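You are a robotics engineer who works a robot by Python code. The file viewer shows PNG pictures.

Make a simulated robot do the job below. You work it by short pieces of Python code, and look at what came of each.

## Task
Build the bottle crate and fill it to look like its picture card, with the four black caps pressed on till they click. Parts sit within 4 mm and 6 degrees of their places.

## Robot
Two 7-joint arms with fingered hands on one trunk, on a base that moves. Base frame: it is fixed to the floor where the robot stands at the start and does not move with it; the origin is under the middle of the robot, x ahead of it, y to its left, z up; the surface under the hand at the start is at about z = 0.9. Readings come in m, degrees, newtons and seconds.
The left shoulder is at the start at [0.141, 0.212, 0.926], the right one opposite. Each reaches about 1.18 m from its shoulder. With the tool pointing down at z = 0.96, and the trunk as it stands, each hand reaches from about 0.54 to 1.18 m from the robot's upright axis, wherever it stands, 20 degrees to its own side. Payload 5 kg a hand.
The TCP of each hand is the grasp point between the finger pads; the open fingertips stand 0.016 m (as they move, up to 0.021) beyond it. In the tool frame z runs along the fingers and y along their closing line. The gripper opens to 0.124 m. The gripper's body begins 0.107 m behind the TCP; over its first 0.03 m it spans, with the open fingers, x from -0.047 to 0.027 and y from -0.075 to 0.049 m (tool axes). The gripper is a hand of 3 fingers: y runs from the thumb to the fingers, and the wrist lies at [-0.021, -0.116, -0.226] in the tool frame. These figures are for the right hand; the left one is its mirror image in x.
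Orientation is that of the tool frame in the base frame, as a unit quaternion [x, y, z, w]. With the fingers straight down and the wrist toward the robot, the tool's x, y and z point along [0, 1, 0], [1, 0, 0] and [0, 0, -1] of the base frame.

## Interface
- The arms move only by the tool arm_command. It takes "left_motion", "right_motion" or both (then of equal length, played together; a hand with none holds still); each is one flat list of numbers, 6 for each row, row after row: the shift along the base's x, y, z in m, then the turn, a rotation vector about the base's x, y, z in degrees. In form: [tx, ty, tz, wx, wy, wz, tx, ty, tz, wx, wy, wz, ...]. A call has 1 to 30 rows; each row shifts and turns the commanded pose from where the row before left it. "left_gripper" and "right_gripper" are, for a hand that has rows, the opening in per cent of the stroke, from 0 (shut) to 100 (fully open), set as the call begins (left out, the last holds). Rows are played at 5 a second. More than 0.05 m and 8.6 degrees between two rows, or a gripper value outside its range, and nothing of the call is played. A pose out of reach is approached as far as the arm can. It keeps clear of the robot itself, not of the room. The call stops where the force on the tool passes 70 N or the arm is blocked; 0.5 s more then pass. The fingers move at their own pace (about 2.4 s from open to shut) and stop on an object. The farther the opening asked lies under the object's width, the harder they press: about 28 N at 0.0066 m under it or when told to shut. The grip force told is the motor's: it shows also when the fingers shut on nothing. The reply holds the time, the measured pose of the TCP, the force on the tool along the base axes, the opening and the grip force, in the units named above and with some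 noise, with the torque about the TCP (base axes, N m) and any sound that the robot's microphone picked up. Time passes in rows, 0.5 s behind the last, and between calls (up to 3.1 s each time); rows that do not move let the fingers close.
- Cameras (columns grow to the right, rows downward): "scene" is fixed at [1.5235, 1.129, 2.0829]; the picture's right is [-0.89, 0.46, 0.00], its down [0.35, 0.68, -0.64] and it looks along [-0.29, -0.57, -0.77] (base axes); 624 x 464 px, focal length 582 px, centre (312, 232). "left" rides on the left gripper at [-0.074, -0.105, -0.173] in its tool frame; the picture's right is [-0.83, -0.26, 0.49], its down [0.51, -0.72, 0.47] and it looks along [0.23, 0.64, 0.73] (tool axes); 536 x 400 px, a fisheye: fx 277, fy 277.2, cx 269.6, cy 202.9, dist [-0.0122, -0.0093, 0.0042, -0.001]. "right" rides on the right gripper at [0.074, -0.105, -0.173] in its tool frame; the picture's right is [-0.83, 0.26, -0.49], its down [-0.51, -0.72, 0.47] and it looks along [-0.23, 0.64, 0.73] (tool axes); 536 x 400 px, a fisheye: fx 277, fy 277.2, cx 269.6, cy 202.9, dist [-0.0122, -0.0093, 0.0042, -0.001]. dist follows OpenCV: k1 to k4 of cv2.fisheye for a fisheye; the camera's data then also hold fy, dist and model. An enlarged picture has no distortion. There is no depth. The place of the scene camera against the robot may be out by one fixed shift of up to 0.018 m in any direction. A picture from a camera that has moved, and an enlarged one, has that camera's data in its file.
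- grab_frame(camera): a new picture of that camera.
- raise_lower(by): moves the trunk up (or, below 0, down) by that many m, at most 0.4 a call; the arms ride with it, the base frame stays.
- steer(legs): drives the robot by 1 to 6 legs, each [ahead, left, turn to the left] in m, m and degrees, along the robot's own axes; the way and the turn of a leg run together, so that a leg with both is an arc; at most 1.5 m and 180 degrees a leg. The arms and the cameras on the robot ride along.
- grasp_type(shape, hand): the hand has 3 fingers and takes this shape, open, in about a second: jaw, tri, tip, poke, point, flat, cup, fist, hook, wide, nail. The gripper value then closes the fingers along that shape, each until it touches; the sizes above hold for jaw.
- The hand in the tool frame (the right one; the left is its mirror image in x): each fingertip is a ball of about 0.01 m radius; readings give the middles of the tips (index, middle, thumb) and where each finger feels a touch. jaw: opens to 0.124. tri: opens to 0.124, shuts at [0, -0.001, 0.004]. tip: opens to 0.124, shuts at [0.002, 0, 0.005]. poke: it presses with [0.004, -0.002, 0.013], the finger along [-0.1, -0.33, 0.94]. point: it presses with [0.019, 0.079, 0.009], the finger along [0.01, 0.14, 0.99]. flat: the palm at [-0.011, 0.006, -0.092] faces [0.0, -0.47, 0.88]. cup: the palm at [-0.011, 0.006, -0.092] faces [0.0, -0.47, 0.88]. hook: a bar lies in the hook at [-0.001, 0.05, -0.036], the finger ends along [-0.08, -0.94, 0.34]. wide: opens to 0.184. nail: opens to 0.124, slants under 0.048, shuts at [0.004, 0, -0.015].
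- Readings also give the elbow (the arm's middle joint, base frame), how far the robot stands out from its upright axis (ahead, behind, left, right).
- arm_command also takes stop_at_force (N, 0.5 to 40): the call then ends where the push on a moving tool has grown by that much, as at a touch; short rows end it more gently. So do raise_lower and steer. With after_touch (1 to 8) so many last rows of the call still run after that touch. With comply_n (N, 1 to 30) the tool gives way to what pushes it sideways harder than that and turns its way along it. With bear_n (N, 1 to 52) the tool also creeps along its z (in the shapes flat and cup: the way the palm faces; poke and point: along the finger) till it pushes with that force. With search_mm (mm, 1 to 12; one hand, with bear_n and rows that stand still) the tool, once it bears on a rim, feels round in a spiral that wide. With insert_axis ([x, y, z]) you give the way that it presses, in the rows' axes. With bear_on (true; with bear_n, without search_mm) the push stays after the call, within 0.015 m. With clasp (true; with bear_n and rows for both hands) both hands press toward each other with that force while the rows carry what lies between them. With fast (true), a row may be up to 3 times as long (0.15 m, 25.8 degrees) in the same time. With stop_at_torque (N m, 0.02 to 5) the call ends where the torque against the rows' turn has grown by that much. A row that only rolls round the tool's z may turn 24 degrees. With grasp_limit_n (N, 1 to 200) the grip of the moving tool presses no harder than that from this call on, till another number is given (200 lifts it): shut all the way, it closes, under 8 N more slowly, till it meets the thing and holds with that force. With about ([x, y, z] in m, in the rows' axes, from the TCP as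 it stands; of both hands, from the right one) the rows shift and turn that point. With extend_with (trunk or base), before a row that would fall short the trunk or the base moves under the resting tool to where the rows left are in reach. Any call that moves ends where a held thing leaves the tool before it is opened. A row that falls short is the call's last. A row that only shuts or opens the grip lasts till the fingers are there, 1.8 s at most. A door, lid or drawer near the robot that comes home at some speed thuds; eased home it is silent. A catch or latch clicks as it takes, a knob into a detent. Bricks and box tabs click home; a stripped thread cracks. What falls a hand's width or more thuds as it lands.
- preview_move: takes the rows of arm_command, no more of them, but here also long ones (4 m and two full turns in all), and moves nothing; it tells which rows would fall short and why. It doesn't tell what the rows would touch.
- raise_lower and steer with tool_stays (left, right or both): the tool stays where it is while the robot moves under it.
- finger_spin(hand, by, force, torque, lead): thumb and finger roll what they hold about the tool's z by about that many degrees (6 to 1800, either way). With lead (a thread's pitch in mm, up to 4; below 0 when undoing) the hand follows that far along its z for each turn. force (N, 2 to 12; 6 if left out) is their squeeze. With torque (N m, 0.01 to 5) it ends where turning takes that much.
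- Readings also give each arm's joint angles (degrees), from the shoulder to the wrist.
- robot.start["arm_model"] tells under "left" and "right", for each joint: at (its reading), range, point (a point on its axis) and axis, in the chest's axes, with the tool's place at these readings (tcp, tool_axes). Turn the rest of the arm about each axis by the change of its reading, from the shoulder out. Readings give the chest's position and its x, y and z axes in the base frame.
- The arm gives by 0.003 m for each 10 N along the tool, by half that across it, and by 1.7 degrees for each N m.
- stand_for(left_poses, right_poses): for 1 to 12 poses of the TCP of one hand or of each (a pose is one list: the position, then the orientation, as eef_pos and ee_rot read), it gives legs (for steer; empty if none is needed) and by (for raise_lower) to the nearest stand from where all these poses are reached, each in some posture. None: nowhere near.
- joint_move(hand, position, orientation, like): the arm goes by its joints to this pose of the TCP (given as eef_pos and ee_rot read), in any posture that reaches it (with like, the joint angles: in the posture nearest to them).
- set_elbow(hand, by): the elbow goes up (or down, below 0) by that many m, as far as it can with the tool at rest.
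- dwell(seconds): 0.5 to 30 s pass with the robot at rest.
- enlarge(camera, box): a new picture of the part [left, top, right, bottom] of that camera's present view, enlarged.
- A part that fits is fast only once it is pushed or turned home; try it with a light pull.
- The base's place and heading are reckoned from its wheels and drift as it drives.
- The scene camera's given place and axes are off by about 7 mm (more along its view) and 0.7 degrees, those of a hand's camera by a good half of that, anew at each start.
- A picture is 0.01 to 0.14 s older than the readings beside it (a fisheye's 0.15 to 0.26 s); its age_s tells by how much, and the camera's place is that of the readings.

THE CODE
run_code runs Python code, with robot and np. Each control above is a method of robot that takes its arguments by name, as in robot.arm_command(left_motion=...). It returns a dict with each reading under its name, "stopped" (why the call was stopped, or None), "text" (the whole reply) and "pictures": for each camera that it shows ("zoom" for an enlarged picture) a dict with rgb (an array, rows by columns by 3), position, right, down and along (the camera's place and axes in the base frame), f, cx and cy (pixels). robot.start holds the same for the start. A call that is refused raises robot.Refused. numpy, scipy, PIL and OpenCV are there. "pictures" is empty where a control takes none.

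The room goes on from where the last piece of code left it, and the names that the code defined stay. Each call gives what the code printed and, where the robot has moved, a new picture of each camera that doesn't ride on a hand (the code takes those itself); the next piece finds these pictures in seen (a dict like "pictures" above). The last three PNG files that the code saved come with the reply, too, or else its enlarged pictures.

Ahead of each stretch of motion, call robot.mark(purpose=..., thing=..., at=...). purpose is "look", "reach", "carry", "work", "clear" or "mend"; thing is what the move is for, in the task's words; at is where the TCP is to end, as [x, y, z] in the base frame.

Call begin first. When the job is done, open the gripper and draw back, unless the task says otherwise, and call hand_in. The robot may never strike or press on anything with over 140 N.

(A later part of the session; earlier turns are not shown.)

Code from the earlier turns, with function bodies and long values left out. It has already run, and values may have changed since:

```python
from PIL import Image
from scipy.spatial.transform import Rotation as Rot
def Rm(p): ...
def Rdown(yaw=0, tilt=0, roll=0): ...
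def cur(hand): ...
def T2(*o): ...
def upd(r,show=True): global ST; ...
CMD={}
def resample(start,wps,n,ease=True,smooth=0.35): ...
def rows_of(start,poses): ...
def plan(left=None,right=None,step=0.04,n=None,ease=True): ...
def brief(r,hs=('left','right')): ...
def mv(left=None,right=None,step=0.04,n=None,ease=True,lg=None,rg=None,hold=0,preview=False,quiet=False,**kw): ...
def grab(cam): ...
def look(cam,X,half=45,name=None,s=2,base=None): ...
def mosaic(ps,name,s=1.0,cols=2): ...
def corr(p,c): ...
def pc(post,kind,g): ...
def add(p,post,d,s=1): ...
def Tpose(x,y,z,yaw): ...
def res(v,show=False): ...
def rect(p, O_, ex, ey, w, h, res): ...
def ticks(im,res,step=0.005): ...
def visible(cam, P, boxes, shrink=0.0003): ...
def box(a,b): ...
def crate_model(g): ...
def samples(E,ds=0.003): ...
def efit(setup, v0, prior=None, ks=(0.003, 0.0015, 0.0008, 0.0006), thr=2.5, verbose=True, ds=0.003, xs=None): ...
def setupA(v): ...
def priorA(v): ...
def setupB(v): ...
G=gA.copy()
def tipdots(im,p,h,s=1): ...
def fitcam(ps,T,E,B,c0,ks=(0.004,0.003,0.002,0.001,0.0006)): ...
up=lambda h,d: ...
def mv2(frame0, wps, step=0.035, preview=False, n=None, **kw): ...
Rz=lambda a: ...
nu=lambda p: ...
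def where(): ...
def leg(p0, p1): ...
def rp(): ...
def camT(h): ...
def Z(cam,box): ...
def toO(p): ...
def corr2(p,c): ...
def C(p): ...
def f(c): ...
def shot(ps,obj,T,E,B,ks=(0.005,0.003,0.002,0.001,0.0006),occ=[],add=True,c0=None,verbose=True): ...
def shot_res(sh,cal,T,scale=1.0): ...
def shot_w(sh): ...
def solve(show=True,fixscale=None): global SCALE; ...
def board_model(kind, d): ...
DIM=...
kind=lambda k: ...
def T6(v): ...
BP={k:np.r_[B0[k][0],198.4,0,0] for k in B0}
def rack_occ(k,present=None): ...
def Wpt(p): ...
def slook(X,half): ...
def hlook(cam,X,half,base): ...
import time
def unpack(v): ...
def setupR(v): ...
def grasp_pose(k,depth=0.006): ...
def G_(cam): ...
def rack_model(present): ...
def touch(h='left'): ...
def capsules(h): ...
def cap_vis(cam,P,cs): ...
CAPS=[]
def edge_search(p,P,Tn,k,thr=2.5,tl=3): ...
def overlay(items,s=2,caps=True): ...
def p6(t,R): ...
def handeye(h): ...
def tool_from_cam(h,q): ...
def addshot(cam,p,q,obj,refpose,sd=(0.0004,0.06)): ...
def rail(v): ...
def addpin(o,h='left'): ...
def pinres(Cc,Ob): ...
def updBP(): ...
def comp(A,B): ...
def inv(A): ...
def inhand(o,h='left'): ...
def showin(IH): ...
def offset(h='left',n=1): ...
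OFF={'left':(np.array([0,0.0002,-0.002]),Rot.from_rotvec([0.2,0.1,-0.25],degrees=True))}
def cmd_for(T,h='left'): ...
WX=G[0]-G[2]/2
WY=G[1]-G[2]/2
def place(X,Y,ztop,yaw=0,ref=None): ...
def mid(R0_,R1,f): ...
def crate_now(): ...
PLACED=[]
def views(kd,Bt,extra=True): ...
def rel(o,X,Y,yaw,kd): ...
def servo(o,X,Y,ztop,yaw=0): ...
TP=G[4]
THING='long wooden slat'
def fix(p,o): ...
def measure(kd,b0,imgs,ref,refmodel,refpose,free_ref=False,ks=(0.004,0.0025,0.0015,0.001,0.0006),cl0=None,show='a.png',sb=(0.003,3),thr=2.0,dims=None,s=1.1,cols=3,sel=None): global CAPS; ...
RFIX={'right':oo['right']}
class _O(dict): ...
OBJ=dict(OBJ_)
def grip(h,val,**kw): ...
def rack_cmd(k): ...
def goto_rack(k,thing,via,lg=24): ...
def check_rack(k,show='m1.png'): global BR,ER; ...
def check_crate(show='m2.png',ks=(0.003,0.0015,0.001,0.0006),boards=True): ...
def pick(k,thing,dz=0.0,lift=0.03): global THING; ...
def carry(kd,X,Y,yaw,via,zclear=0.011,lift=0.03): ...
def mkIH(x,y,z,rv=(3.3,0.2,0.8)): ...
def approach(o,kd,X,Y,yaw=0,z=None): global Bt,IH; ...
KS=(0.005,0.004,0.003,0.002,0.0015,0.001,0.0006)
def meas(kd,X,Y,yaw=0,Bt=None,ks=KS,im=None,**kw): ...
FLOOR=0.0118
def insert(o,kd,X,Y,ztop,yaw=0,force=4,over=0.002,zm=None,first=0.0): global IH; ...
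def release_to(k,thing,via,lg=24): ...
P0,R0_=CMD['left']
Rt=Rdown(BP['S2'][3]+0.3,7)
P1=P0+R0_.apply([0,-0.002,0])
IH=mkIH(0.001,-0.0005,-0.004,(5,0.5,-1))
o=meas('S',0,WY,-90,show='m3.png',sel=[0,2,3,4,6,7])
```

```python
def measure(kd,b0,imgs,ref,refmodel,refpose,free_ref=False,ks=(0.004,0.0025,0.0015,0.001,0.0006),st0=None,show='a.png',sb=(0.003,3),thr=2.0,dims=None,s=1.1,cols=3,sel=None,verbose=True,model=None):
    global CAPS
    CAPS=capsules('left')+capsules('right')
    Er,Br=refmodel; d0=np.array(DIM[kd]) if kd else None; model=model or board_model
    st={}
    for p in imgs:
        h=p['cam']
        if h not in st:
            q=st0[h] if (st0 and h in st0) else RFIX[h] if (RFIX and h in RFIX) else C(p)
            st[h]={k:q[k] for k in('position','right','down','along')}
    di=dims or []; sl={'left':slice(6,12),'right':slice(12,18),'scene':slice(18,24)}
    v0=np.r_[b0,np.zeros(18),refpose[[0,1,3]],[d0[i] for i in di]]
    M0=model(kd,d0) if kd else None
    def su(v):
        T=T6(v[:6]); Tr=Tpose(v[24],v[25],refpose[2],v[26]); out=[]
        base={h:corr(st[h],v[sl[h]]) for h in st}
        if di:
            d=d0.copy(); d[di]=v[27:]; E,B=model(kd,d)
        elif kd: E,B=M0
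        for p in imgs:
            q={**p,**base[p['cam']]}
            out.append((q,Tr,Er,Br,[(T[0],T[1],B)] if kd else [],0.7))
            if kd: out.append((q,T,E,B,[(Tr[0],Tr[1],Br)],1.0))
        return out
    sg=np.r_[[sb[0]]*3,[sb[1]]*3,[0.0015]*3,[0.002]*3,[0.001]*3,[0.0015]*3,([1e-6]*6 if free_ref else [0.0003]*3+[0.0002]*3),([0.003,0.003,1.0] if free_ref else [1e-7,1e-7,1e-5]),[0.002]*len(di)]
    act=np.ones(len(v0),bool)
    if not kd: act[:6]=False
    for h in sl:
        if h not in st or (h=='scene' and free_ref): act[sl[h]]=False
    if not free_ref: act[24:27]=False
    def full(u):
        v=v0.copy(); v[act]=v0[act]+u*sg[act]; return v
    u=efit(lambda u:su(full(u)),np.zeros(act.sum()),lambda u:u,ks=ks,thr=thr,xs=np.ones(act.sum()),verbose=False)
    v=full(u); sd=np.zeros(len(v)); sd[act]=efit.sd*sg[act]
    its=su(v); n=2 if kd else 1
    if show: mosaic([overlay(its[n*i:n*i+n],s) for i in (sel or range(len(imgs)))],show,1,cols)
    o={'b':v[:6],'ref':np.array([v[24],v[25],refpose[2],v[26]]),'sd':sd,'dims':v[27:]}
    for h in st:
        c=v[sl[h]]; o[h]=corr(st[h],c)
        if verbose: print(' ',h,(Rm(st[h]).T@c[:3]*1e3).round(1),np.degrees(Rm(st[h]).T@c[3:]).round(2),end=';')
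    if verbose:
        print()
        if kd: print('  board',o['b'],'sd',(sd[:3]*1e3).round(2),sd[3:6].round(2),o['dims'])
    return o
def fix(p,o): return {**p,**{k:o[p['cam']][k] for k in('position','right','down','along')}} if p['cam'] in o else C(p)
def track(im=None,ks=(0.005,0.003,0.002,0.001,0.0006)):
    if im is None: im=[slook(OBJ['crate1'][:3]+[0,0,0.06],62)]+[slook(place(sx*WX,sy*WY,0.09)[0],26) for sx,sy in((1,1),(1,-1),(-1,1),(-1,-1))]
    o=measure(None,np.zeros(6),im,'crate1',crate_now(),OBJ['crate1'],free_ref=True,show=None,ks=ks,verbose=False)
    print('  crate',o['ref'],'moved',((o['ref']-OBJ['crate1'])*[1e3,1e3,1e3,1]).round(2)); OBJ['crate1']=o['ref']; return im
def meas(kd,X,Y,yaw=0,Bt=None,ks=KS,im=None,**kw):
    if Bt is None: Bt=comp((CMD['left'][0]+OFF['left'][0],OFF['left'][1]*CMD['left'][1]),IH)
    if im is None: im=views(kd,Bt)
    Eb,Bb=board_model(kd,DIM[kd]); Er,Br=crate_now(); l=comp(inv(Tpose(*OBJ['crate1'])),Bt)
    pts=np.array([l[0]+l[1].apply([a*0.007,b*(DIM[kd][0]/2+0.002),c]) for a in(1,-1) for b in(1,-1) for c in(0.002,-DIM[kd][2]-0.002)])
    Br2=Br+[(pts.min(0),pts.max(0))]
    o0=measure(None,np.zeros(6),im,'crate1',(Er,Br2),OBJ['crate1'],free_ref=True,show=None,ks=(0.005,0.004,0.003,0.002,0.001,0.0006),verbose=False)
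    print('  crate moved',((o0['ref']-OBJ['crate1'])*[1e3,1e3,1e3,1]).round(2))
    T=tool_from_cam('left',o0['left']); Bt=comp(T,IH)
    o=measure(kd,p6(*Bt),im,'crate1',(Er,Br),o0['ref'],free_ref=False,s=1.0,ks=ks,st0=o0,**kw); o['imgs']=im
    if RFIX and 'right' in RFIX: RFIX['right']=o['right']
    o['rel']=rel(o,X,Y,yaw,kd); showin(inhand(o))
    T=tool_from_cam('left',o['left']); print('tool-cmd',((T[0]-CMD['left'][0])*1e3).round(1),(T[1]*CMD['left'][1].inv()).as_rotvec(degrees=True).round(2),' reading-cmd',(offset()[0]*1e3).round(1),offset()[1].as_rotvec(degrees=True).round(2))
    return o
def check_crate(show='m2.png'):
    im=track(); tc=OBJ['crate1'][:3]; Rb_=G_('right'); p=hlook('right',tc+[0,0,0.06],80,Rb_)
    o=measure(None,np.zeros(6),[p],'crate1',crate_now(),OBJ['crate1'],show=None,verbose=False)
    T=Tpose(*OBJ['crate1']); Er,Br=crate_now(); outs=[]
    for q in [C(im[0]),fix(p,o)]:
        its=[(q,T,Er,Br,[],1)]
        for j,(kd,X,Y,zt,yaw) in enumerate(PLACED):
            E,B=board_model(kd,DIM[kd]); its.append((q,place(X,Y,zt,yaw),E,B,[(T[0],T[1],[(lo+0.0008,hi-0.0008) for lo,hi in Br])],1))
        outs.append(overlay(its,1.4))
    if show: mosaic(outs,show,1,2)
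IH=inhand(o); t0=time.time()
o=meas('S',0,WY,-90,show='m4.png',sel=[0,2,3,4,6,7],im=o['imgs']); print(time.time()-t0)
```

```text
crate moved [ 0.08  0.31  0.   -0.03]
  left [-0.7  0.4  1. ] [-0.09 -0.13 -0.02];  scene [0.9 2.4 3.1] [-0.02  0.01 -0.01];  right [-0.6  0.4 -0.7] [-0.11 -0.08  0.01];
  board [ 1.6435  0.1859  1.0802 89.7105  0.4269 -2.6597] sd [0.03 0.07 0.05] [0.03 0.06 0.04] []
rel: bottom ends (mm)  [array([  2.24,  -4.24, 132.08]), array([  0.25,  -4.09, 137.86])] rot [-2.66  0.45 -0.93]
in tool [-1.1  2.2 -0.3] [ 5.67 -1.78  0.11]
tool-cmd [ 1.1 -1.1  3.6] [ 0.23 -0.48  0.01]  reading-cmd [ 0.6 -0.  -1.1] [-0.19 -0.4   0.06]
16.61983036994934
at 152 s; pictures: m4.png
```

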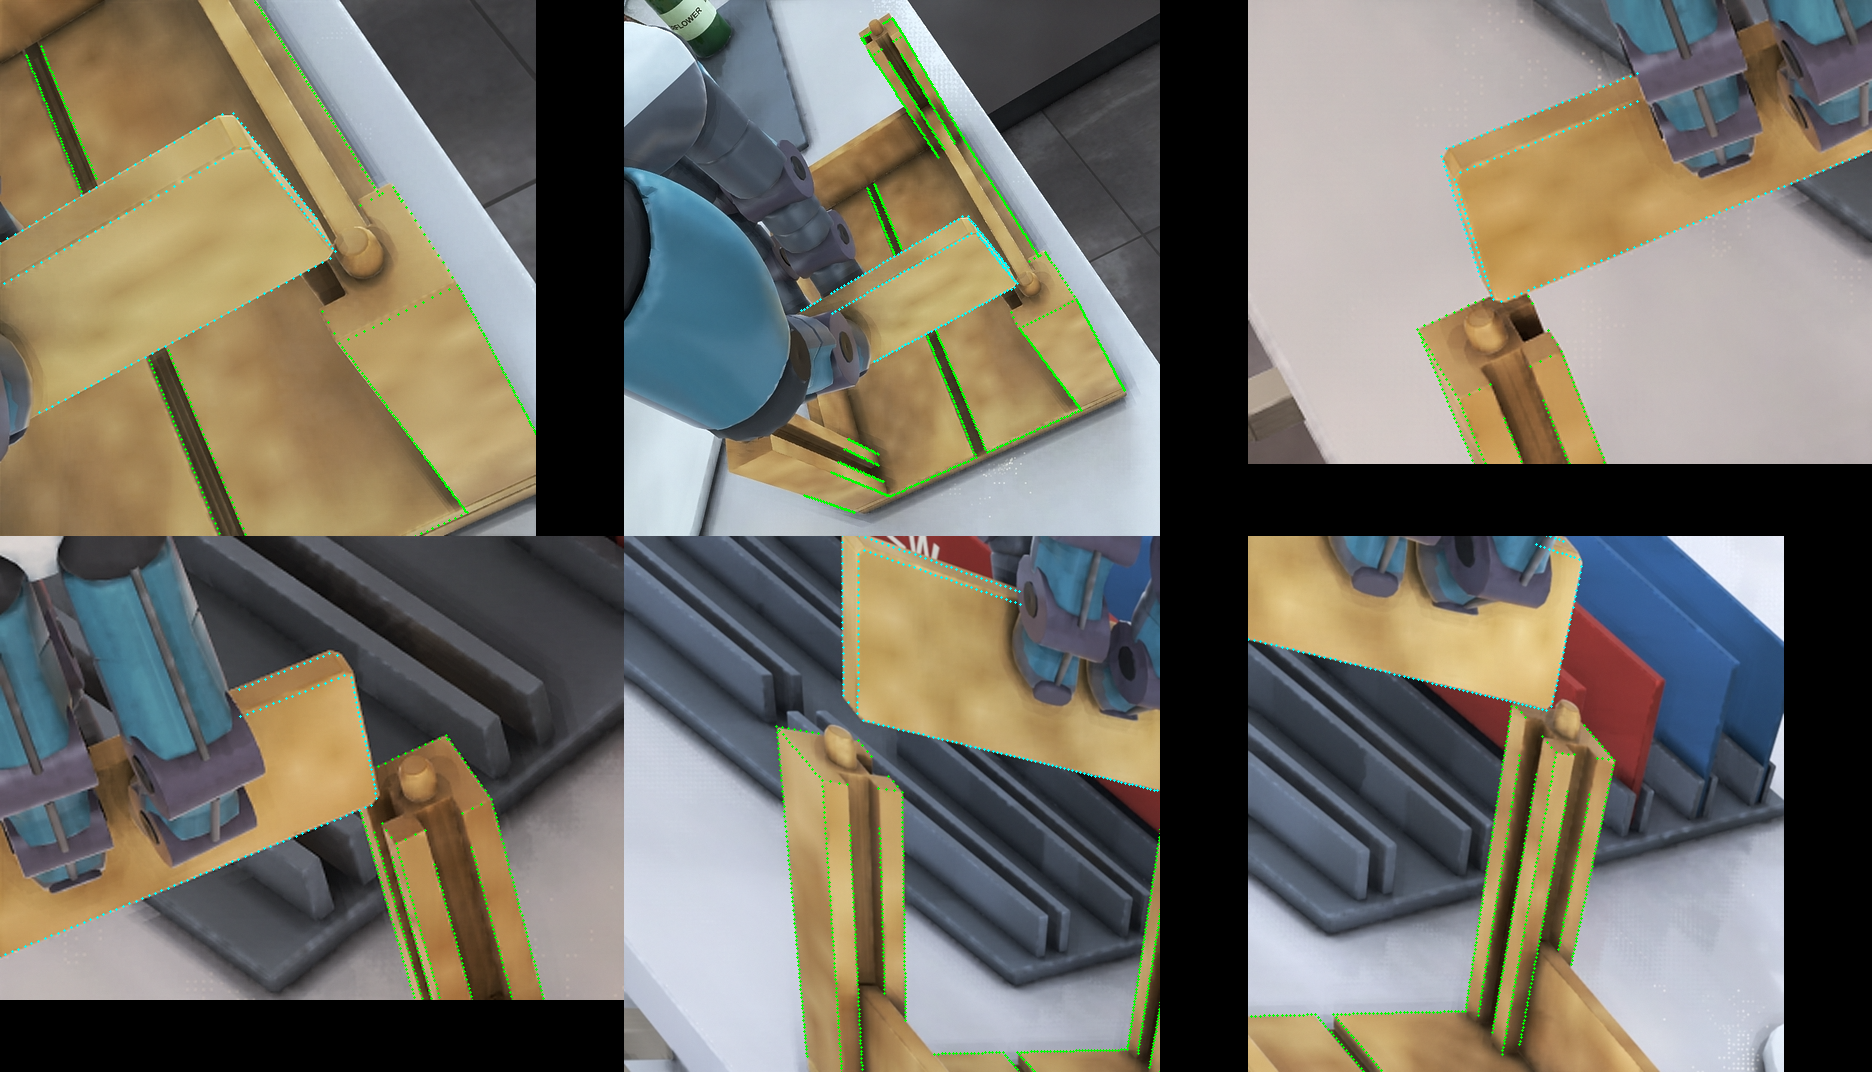

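```python
ims=[slook(OBJ['crate1'][:3]+[0,0,0.06],62)]+[slook(place(sx*WX,sy*WY,0.075)[0],26) for sx,sy in((1,1),(1,-1),(-1,1),(-1,-1))]
Rb_=G_('right'); imr=[hlook('right',place(sx*WX,sy*WY,0.075)[0],42,Rb_) for sx,sy in((1,1),(1,-1),(-1,1),(-1,-1))]
Er,Br=crate_now(); Tb=T6(o['b']); Bb=board_model('S',DIM['S'])[1]; CAPS=capsules('left')+capsules('right')
r0=OBJ['crate1']
def su(v,ps,cam):
    g=G.copy(); g[[0,2,3]]=v[6:9]; g[4]=TP; E,_=crate_model(g)
    return [(cam(p),T6(v[:6]),E,Br,[(Tb[0],Tb[1],Bb)],1) for p in ps]
v0=np.r_[r0,0,0,G[[0,2,3]]]
for ps,cam in ((ims,C),(imr,lambda p:fix(p,o))):
    v=efit(lambda v:su(v,ps,cam),v0,lambda v:(v-v0)/[.005,.005,.005,1,1,1,1e-6,1e-6,1e-6],ks=(0.002,0.0015,0.001,0.0006)); print((v-v0)[:3]*1e3,(v-v0)[3:6],v[6:])
    v2=efit(lambda v:su(v,ps,cam),v,lambda v:(v-v0)/[.005,.005,.005,1,1,1,1e-3,1e-3,1e-3],ks=(0.001,0.0006)); print((v2-v0)[:3]*1e3,(v2-v0)[3:6],v2[6:])
    if cam is C: mosaic([overlay([it],1.3) for it in su(v,ps,cam)[1:]],'m5.png',1,2)
```

```text
fit (n, median mm): [(652, 0.105), (195, 0.055), (135, 0.056), (153, 0.074), (141, 0.11)]
[-0.5962 -2.786  -4.7342] [-0.0038  0.0177 -0.048 ] [0.0818 0.0238 0.1232]
fit (n, median mm): [(653, 0.088), (195, 0.035), (135, 0.06), (153, 0.06), (141, 0.078)]
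[-0.5835 -2.6478 -4.476 ] [-0.0024  0.0251 -0.0863] [0.0818 0.0239 0.1229]
fit (n, median mm): [(283, 0.078), (150, 0.121), (168, 0.109), (150, 0.154)]
[-0.1626 -0.5101 -0.919 ] [-0.0072  0.0896  0.2175] [0.0818 0.0238 0.1232]
fit (n, median mm): [(282, 0.073), (150, 0.122), (168, 0.106), (150, 0.187)]
[-0.2601 -0.6191 -0.9317] [0.0094 0.1306 0.1887] [0.0818 0.0237 0.1231]
at 152 s; pictures: m5.png
```

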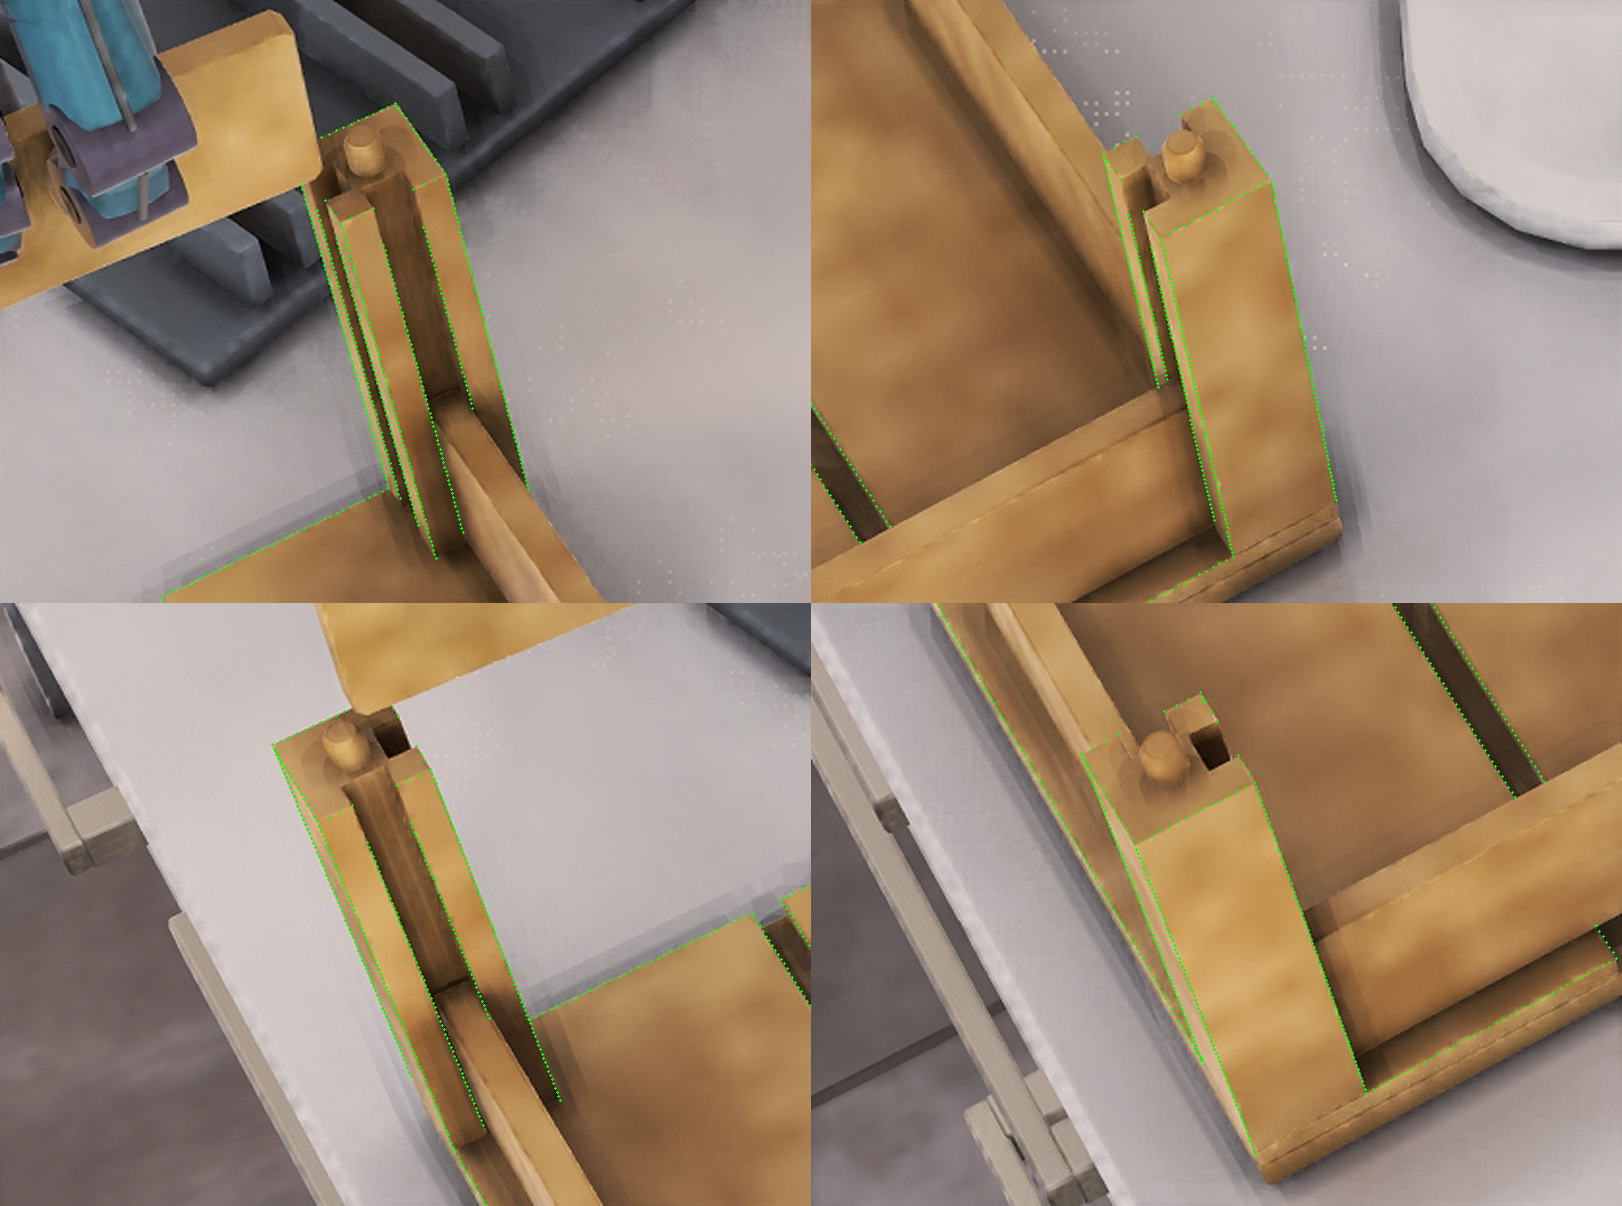

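```python
G=G*0.996; G[2]=0.0238; EC,BC=crate_model(G); H_=G[3]; WX=G[0]-G[2]/2; WY=G[1]-G[2]/2; TP=G[4]; print(G,WX,WY)
PLACED=[('L',WX,0,FLOOR+DIM['L'][2],0),('L',-WX,0,FLOOR+DIM['L'][2],0),('S',0,-WY,FLOOR+DIM['S'][2],-90)]
o=meas('S',0,WY,-90,show='m4.png',sel=[0,3,4],im=o['imgs'])
r=approach(o,'S',0,WY,-90)
```

```text
[0.0814 0.1155 0.0238 0.1228 0.01   0.0092 0.0092 0.006  0.0067] 0.06954609804537362 0.1035855183140783
  crate moved [-0.05  0.54  0.    0.  ]
  left [-0.7  0.5  1. ] [-0.1  -0.14 -0.01];  scene [ 0.1 -0.  -0.1] [-0.01  0.01  0.  ];  right [-0.3  0.3 -0.7] [-0.08 -0.03  0.  ];
  board [ 1.6431  0.1861  1.0795 89.9624  0.1941 -2.6533] sd [0.03 0.07 0.05] [0.03 0.05 0.04] []
rel: bottom ends (mm)  [array([  1.71,  -3.97, 131.37]), array([  0.17,  -3.83, 137.14])] rot [-2.65  0.21 -0.71]
in tool [-1.2  1.4 -1.4] [ 5.49 -1.79 -0.11]
tool-cmd [ 0.7 -0.   1.9] [ 0.29 -0.45  0.04]  reading-cmd [ 0.6 -0.  -1.1] [-0.19 -0.4   0.06]
t=153.4 stopped=None
 left p=[1.6402, 0.184, 1.0658] F=[0.1, -0.4, -1.0] T=[-0.01, -0.02, -0.05] w=0.0017 g=26.5 q=[104.0, 49.1, -79.1, 108.9, 107.6, -59.4, -36.5] elb=[1.8858, -0.3084, 1.2402]
  * left_touch: [[-0.0097, 0.003, 0.005], [0.015, 0.0026, 0.0044], [-0.0011, -0.0052, 0.004]]
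  * left joints allow a turn about the tool's z of: [150.0, -180.0]
at 153 s; pictures: scene, m4.png
```

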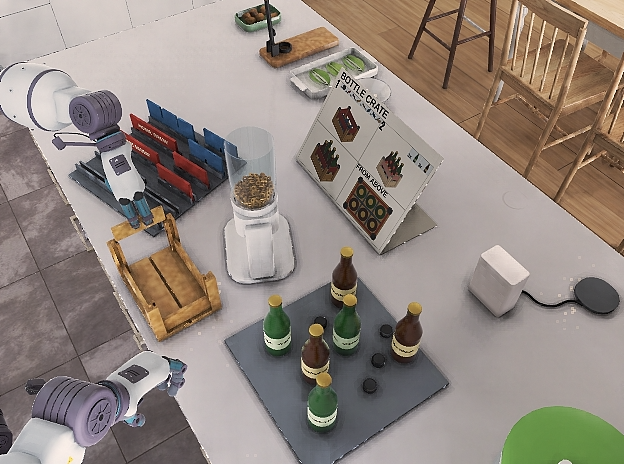

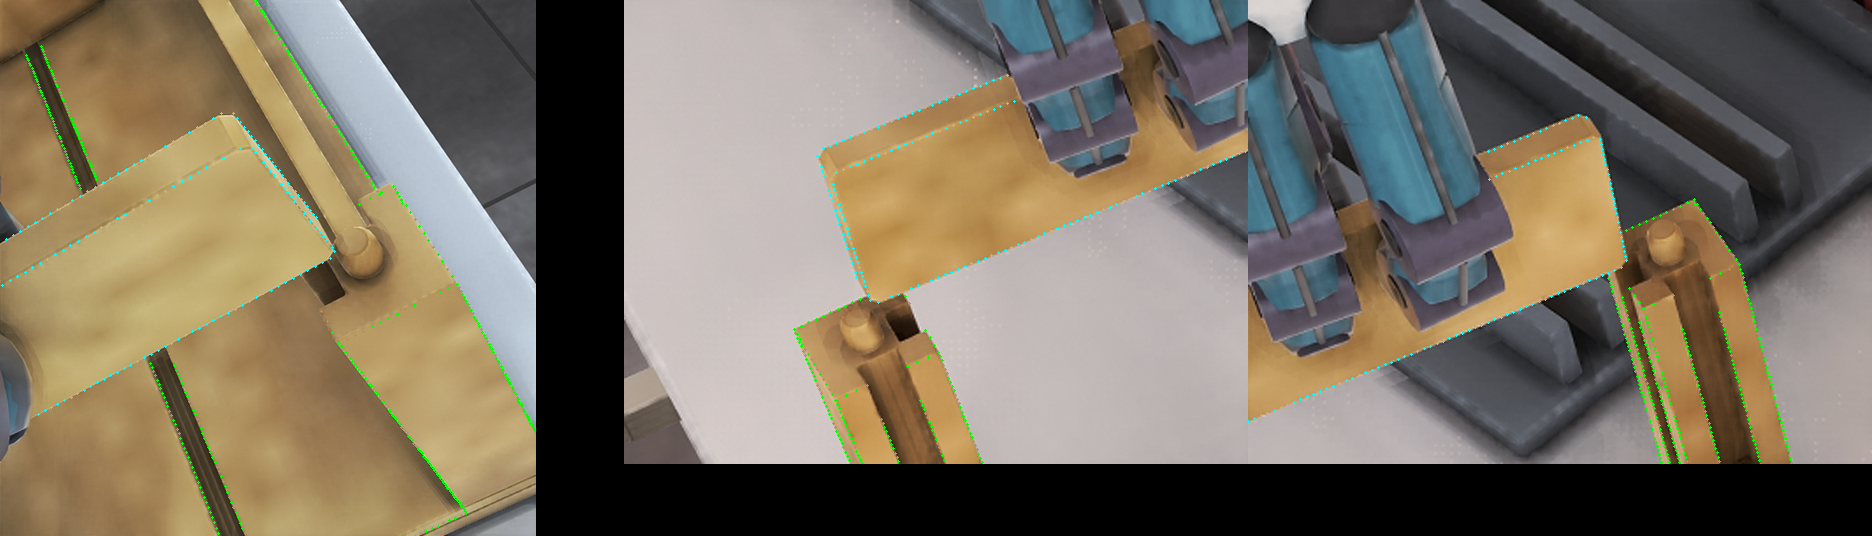

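```python
o=meas('S',0,WY,-90,show='m5.png',sel=[0,4,6])
```

```text
crate moved [-0.  0.  0. -0.]
  left [-0.2 -0.9 -0.5] [ 0.18 -0.03 -0.01];  scene [-0.  -0.  -0.2] [-0.01  0.    0.  ];  right [-0.3 -0.1 -0.1] [-0.01 -0.03  0.  ];
  board [ 1.6411  0.1842  1.0705 90.4726 -0.1619  0.0713] sd [0.03 0.05 0.04] [0.03 0.05 0.04] []
rel: bottom ends (mm)  [array([ -0.44,   0.2 , 125.3 ]), array([ -0.88,   0.21, 125.15])] rot [ 0.07 -0.16 -0.2 ]
in tool [-1.2  1.2 -1.7] [ 5.48 -1.88 -0.03]
tool-cmd [ 0.6 -0.5  2. ] [ 0.45 -0.29 -0.1 ]  reading-cmd [ 0.9  0.3 -0.9] [-0.26 -0.32 -0.18]
at 153 s; pictures: m5.png
```

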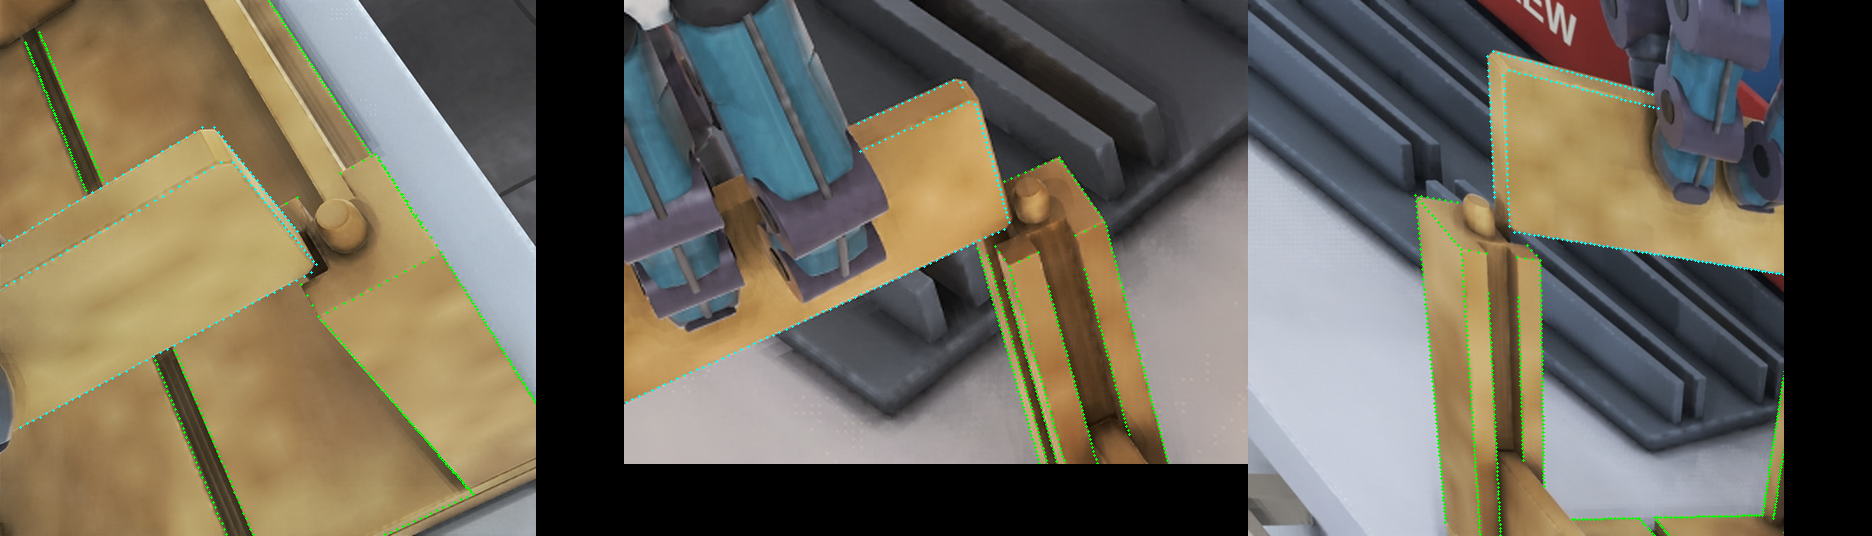

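```python
RDO=np.array([0.7,0.0,-1.0])*1e-3
def insert(o,kd,X,Y,ztop,yaw=0,force=4,over=0.002,zm=None,first=0.0):
    global IH
    OBJ['crate1']=o['ref']; IH=inhand(o)
    z0=comp(inv(Tpose(*o['ref'])),T6(o['b']))[0][2]
    gap=z0-DIM[kd][2]-(H_ if zm is None else zm)
    if gap>0.004: first=-0.001
    T1,_=servo(o,X,Y,z0+first,yaw)
    Tn,Bt=servo(o,X,Y,ztop-over,yaw)
    robot.mark(purpose='work',thing=THING,at=list(map(float,Tn[0])))
    dz=T1[0][2]-Tn[0][2]; ns=max(0,int(np.ceil((gap+first+0.003)/0.002))); zs=[0]+[0.002*(i+1) for i in range(ns)]
    zs=[z for z in zs if z<dz-0.001] or [0]
    n=min(int(np.ceil((dz-zs[-1])/0.005)),30-len(zs)); zs+=list(np.linspace(zs[-1],dz,n+1)[1:])
    ps=[(T1[0]+(Tn[0]-T1[0])*z/dz,Tn[1]) for z in zs]
    r=upd(robot.arm_command(left_motion=rows_of(CMD['left'],ps),stop_at_force=force),False)
    if r['stopped']:
        P=cur('left')[0]-RDO; f_=np.clip((T1[0][2]-P[2])/dz,-0.1,1); CMD['left']=(T1[0]+(Tn[0]-T1[0])*f_,Tn[1])
    else: CMD['left']=Tn
    brief(r,('left',)); print('short of the target by mm',(CMD['left'][0][2]-Tn[0][2]-over)*1e3)
    return (Bt[0]+[0,0,CMD['left'][0][2]-Tn[0][2]],Bt[1])
Bt=insert(o,'S',0,WY,FLOOR+DIM['S'][2],-90)
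```

```text
t=159.4 stopped=stopped in row 26 (left hand): the force on the tool changed by as much as was asked; the commanded pose now lies on the row's line, as far along as the tool got
 left p=[1.641, 0.1838, 0.9527] F=[0.9, 0.2, -0.6] T=[-0.03, -0.05, -0.07] w=0.0011 g=26.3 q=[95.9, 48.5, -82.8, 107.3, 101.9, -52.5, -40.6] elb=[1.8904, -0.3061, 1.1857]
  * left_touch: [[-0.0059, 0.0024, 0.0041], [0.0141, 0.0034, 0.0052], [-0.0003, -0.0047, 0.0033]]
  * left joints allow a turn about the tool's z of: [150.0, -180.0]
  * stopped in row 26 (left hand): the force on the tool changed by as much as was asked; the commanded pose now lies on the row's line, as far along as the tool got
short of the target by mm 0.40853575778632306
at 159 s; pictures: scene
```

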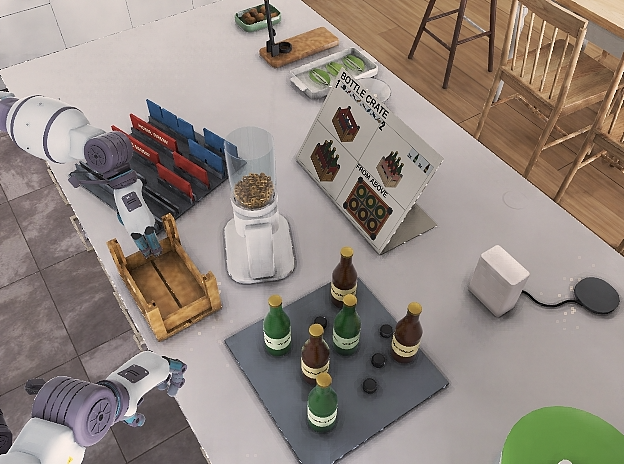

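```python
PLACED.append(('S',0,WY,FLOOR+DIM['S'][2],-90))
def rack_cmd(k):
    depth={'L':0.0021,'S':0.0021,'RL':0.013,'RS':0.011,'BL':0.011,'BS':0.010}[kind(k)]
    R=Rdown(BP[k][3]+0.3); off=-0.034 if kind(k)=='BS' else -0.003
    return BP[k][:3]+R.apply([off,0.0012,depth+0.001]),R
r=release_to('BL','long blue divider',lambda P0:[(P0+[0,0,0.06],0),(P0+[0,-0.01,0.12],0),([1.52,0.0,1.09],0.55),([1.41,-0.19,1.075],1)],lg=22)
```

```text
t=160.7 stopped=None
 left p=[1.6409, 0.1839, 0.9525] F=[-0.2, 0.1, -0.1] T=[0.0, 0.0, 0.02] w=0.0253 g=0.1 q=[95.9, 48.5, -82.8, 107.4, 101.8, -52.3, -40.5] elb=[1.8945, -0.3086, 1.1917]
  * left_mean force: [0.15, -0.13, 0.29]
  * right_mean force: [-0.12, -0.26, 0.06]
  * left joints allow a turn about the tool's z of: [150.0, -180.0]
t=166.0 stopped=None
 left p=[1.3842, -0.2264, 0.9888] F=[0.1, -0.7, 0.0] T=[0.02, -0.02, -0.02] w=0.026 g=0.1 q=[104.7, 55.0, -86.8, 77.2, 59.5, -58.9, 48.5] elb=[1.9253, -0.3413, 1.2485]
  * left joints allow a turn about the tool's z of: [100.0, -110.0]
t=166.9 stopped=None
 left p=[1.3849, -0.2265, 0.9744] F=[-0.1, -0.1, -0.4] T=[0.0, 0.03, 0.01] w=0.026 g=0.0 q=[103.4, 54.9, -86.8, 77.0, 58.8, -57.9, 49.0] elb=[1.9202, -0.3384, 1.2427]
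  * left joints allow a turn about the tool's z of: [90.0, -110.0]
at 167 s; pictures: scene
```

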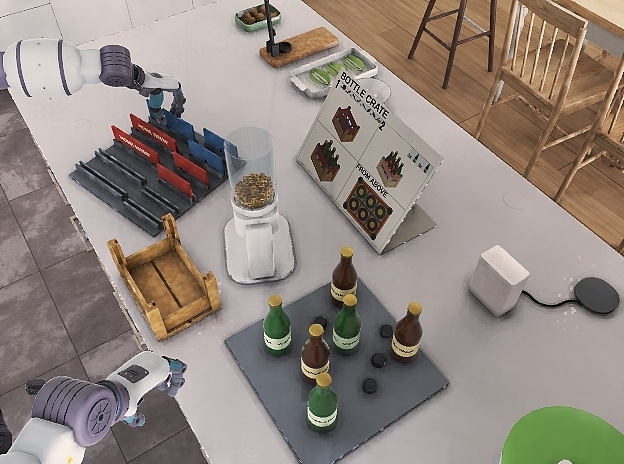

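```python
oo=check_rack('BL'); check_crate(); mosaic([np.array(Image.open('m1.png'))],'m1b.png',1,1)
```

```text
left [-1.3 -0.7  2.8] [ 0.09 -0.08  0.14];  scene [ 0.2 -0.1  0. ] [-0.   -0.    0.01];
in tool [  0.7   0.1 -10.7] [-0.22  0.08  0.21]
tool-cmd [ 2.  -1.7  1.3] [ 0.15 -0.19 -0.09]
  crate [  1.6402   0.2886   0.9025 180.7336] moved [0.19 0.04 0.   0.06]
at 167 s; pictures: m2.png
```

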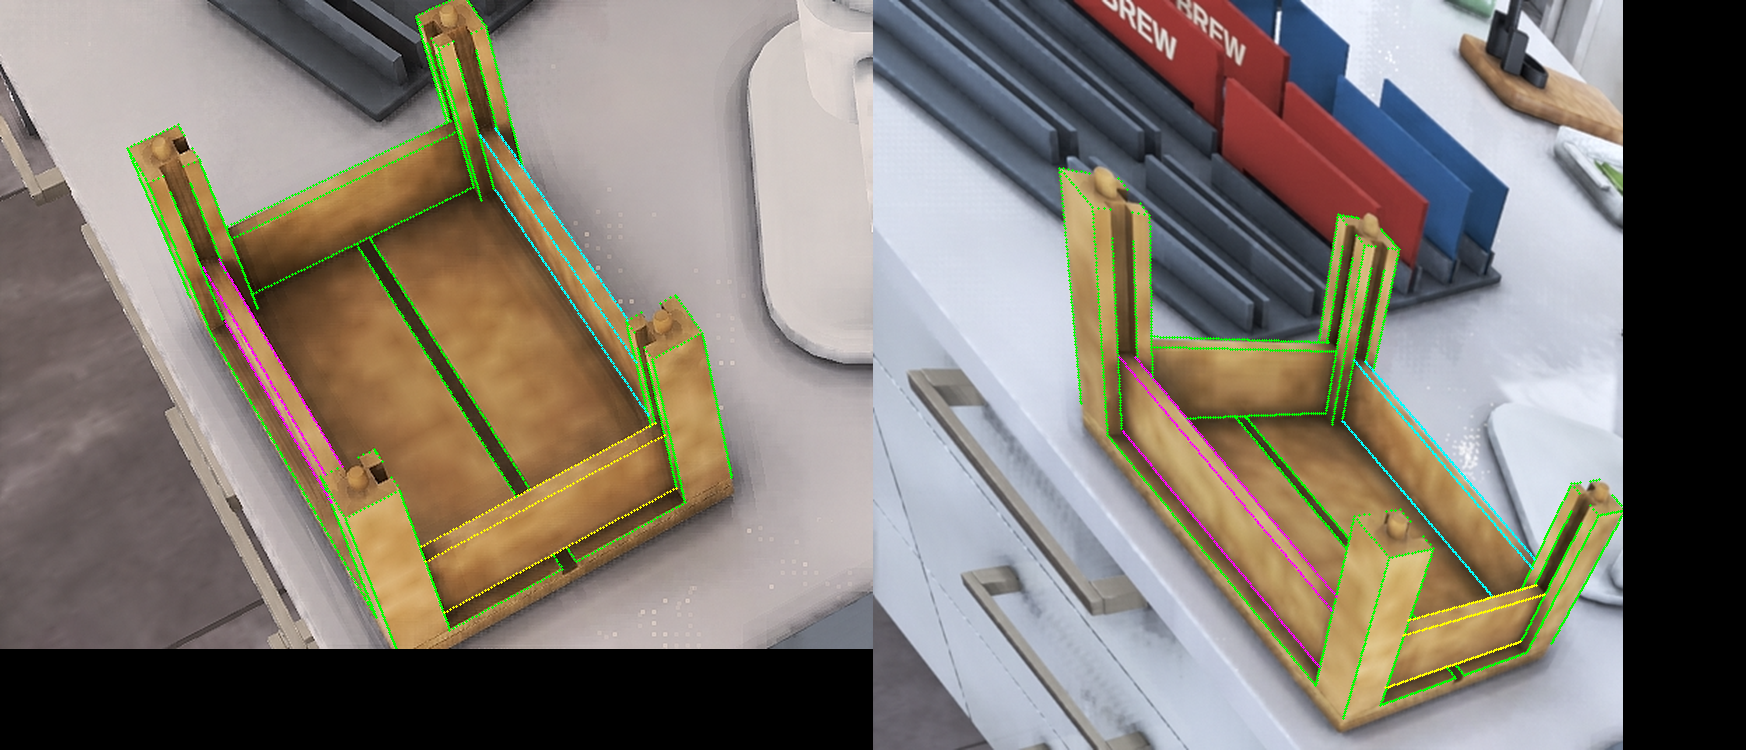

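```python
def carry(kd,X,Y,yaw,via,zb=None,lift=0.03):
    Bh=place(X,Y,(H_+0.011 if zb is None else zb)+DIM[kd][2],yaw); Th=cmd_for(comp(Bh,inv(IH)))
    robot.mark(purpose='carry',thing=THING,at=list(map(float,Th[0])))
    P0,R0_=CMD['left']
    r=mv(left=(P0+[0,0,lift],R0_),n=3,stop_at_force=7)
    if r['stopped'] or r['left_grip_force']<15: return r
    w=[(np.array(p),mid(R0_,Th[1],f)) for p,f in via(P0,Th[0])]+[(Th[0]+[0,0,0.012],Th[1]),Th]
    return mv(left=w,step=0.035)
OFF['left']=(np.array([0.001,-0.0005,0.001]),Rot.from_rotvec([0.1,-0.2,-0.1],degrees=True))
pick('BL','long blue divider')
IH=mkIH(0.0007,-0.0008,-0.011,(3.3,0.3,-0.5))
r=carry('BL',0,0,0,lambda P0,T:[(P0+[0.004,0.002,0.10],0),([1.52,-0.08,1.12],0.5),([1.63,0.13,1.125],1),([T[0],T[1]-0.02,1.11],1),([T[0],T[1],1.075],1)],zb=FLOOR+DIM['S'][2]+0.012)
```

```text
t=168.8 stopped=None
 left p=[1.3848, -0.2274, 0.975] F=[-1.8, -1.2, -0.7] T=[-0.03, 0.04, 0.07] w=0.0008 g=25.9 q=[103.4, 54.9, -86.8, 77.1, 58.6, -57.8, 49.2] elb=[1.9202, -0.3384, 1.2427]
  * left_mean force: [-0.8, -0.37, 0.16]
  * left_touch: [[-0.0133, 0.0008, 0.0056], [0.0152, 0.0013, 0.0039], [-0.0016, -0.0047, 0.003]]
  * right_mean force: [-0.19, -0.19, 0.15]
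  * left joints allow a turn about the tool's z of: [90.0, -110.0]
t=170.5 stopped=None
 left p=[1.3849, -0.2251, 1.003] F=[-0.3, 0.6, -0.1] T=[-0.01, 0.0, 0.02] w=0.0 g=26.1 q=[105.0, 55.1, -85.5, 77.7, 59.7, -60.3, 47.9] elb=[1.922, -0.3407, 1.2497]
  * left_touch: [[-0.0034, 0.0012, 0.0039], [0.0156, 0.0003, 0.0036], [0.0026, -0.0054, 0.0026]]
  * left joints allow a turn about the tool's z of: [100.0, -110.0]
t=175.4 stopped=None
 left p=[1.6371, 0.2885, 1.0326] F=[-0.3, 0.3, -0.8] T=[0.02, -0.01, 0.0] w=0.0001 g=25.1 q=[109.3, 29.4, -91.1, 121.4, 45.7, -90.6, 92.2] elb=[1.7878, -0.1773, 1.2613]
  * left_touch: [[-0.0033, 0.0011, 0.0042], [0.0156, 0.0009, 0.0035], [0.0015, -0.0043, 0.0032]]
  * left joints allow a turn about the tool's z of: [250.0, -80.0]
at 175 s; pictures: scene
```

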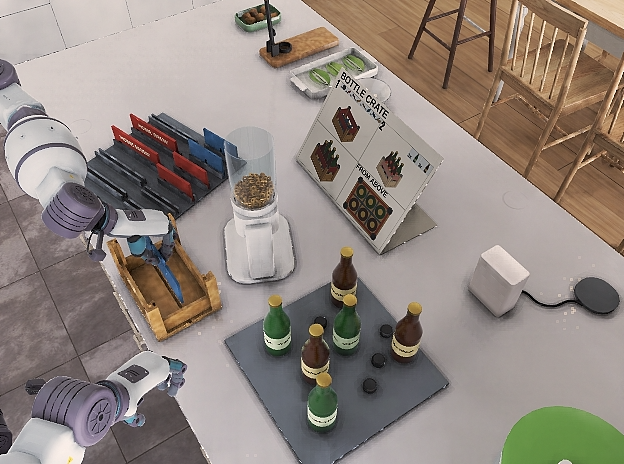

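```python
o=meas('BL',0,0,0,show='m3.png',sel=[0,2,3,5,6,7],dims=[0,2],sb=(0.004,4),ks=(0.007,)+KS)
```

```text
crate moved [-0.06 -0.01  0.    0.01]
  left [ 5.8  0.1 -8.3] [-0.13  1.5  -0.16];  scene [ 0.1 -0.1  0. ] [-0.    0.01 -0.  ];  right [-0.   0.2  0.8] [ 0.02 -0.08 -0.02];
  board [   1.6386    0.2865    1.0475 -178.955     0.9365    2.5391] sd [0.03 0.05 0.06] [0.01 0.03 0.03] [0.1964 0.0796]
rel: bottom ends (mm)  [array([-0.2 ,  5.36, 71.96]), array([ 0.68,  5.55, 63.28])] rot [2.54 0.94 0.28]
in tool [  0.9   0.8 -17.9] [ 5.5   3.24 -0.54]
tool-cmd [ 0.3 -2.2 -5.1] [0.49 1.05 0.04]  reading-cmd [-0.6 -1.4 -2. ] [ 0.07 -0.18  0.07]
at 175 s; pictures: m3.png
```

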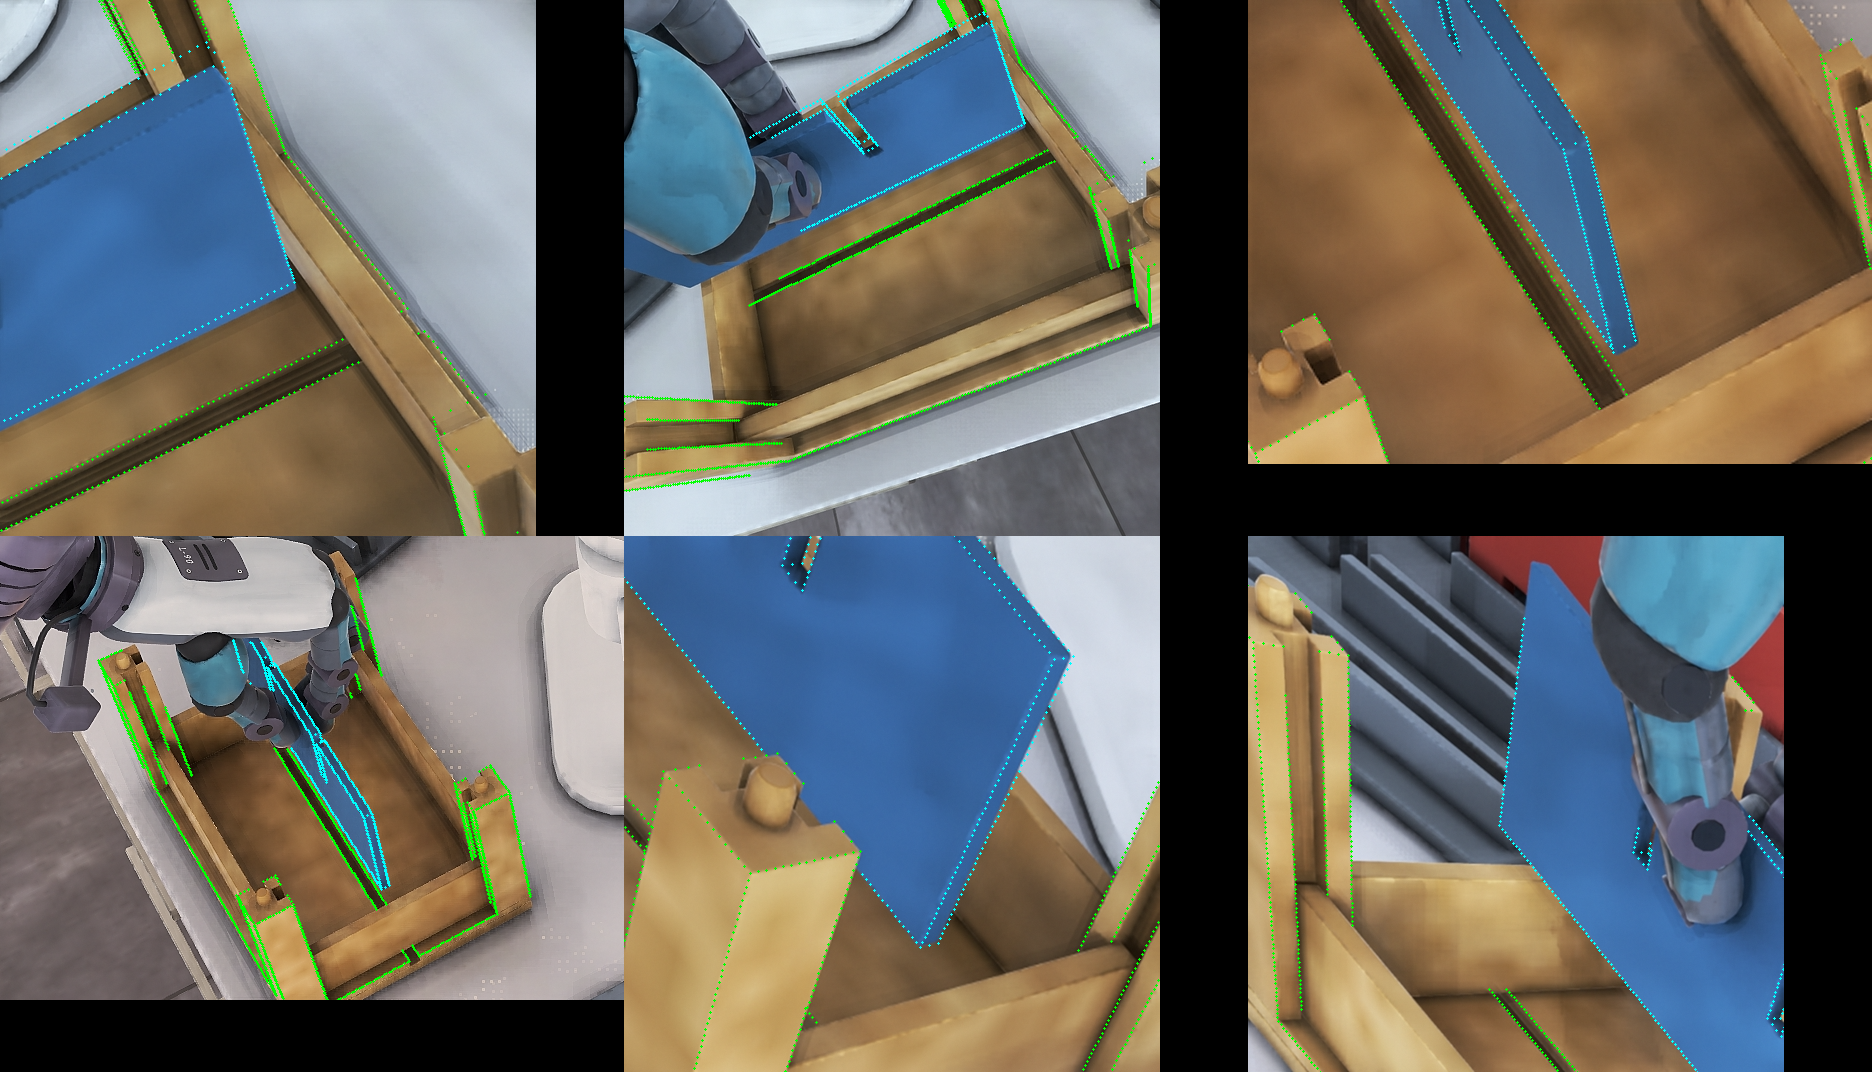

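```python
def meas(kd,X,Y,yaw=0,Bt=None,ks=KS,im=None,dims=None,sb=(0.004,4),**kw):
    if Bt is None: Bt=comp((CMD['left'][0]+OFF['left'][0],OFF['left'][1]*CMD['left'][1]),IH)
    if im is None: im=views(kd,Bt)
    Er,Br=crate_now(); l=comp(inv(Tpose(*OBJ['crate1'])),Bt)
    pts=np.array([l[0]+l[1].apply([a*0.007,b*(DIM[kd][0]/2+0.003),c]) for a in(1,-1) for b in(1,-1) for c in(0.003,-DIM[kd][2]-0.003)])
    o0=measure(None,np.zeros(6),im,'crate1',(Er,Br+[(pts.min(0),pts.max(0))]),OBJ['crate1'],free_ref=True,show=None,ks=(0.004,0.003,0.002,0.001,0.0006),verbose=False)
    print('  crate moved',((o0['ref']-OBJ['crate1'])*[1e3,1e3,1e3,1]).round(2))
    Bt=comp(tool_from_cam('left',o0['left']),IH)
    # board alone, cameras fixed
    Tr=Tpose(*o0['ref']); E,B=board_model(kd,DIM[kd]); qs=[fix(p,o0) for p in im]; b0=p6(*Bt); sg=np.r_[[sb[0]]*3,[sb[1]]*3]
    u=efit(lambda u:[(q,T6(b0+u*sg),E,B,[(Tr[0],Tr[1],Br)],1) for q in qs],np.zeros(6),lambda u:u,ks=ks,xs=np.ones(6),thr=2,verbose=False)
    o=measure(kd,b0+u*sg,im,'crate1',(Er,Br),o0['ref'],free_ref=False,s=1.0,ks=(0.0015,0.001,0.0006),st0=o0,dims=dims,**kw); o['imgs']=im
    if RFIX and 'right' in RFIX: RFIX['right']=o['right']
    o['rel']=rel(o,X,Y,yaw,kd); showin(inhand(o))
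    T=tool_from_cam('left',o['left']); print('tool-cmd',((T[0]-CMD['left'][0])*1e3).round(1),(T[1]*CMD['left'][1].inv()).as_rotvec(degrees=True).round(2),' reading-cmd',(offset()[0]*1e3).round(1),offset()[1].as_rotvec(degrees=True).round(2))
    return o
DIM['BL'][0]=0.1964; DIM['BL'][2]=0.0796; IH=mkIH(0.001,-0.0005,-0.013,(4.2,2.8,-0.5))
o=meas('BL',0,0,0,show='m4.png',sel=[0,2,3,5,6,7],dims=[0,1,2],im=o['imgs'])
```

```text
crate moved [-0.06 -0.02  0.    0.01]
  left [ 0.7  0.6 -0.8] [-0.2   0.14 -0.05];  scene [ 0.  -0.   0.3] [-0.    0.01  0.01];  right [-0.   0.1  0.2] [-0.02 -0.07 -0.04];
  board [   1.6387    0.2867    1.0471 -178.9617    0.5902    2.6194] sd [0.03 0.04 0.06] [0.01 0.03 0.03] [0.1958 0.0057 0.0795]
rel: bottom ends (mm)  [array([ 0.11,  5.39, 69.62]), array([ 1.01,  5.59, 60.64])] rot [2.62 0.6  0.28]
in tool [  1.1  -1.  -12.4] [ 3.8   2.99 -0.54]
tool-cmd [-0.7 -2.   0.2] [ 0.18 -0.3   0.08]  reading-cmd [-0.6 -1.4 -2. ] [ 0.07 -0.18  0.07]
at 175 s; pictures: m4.png
```

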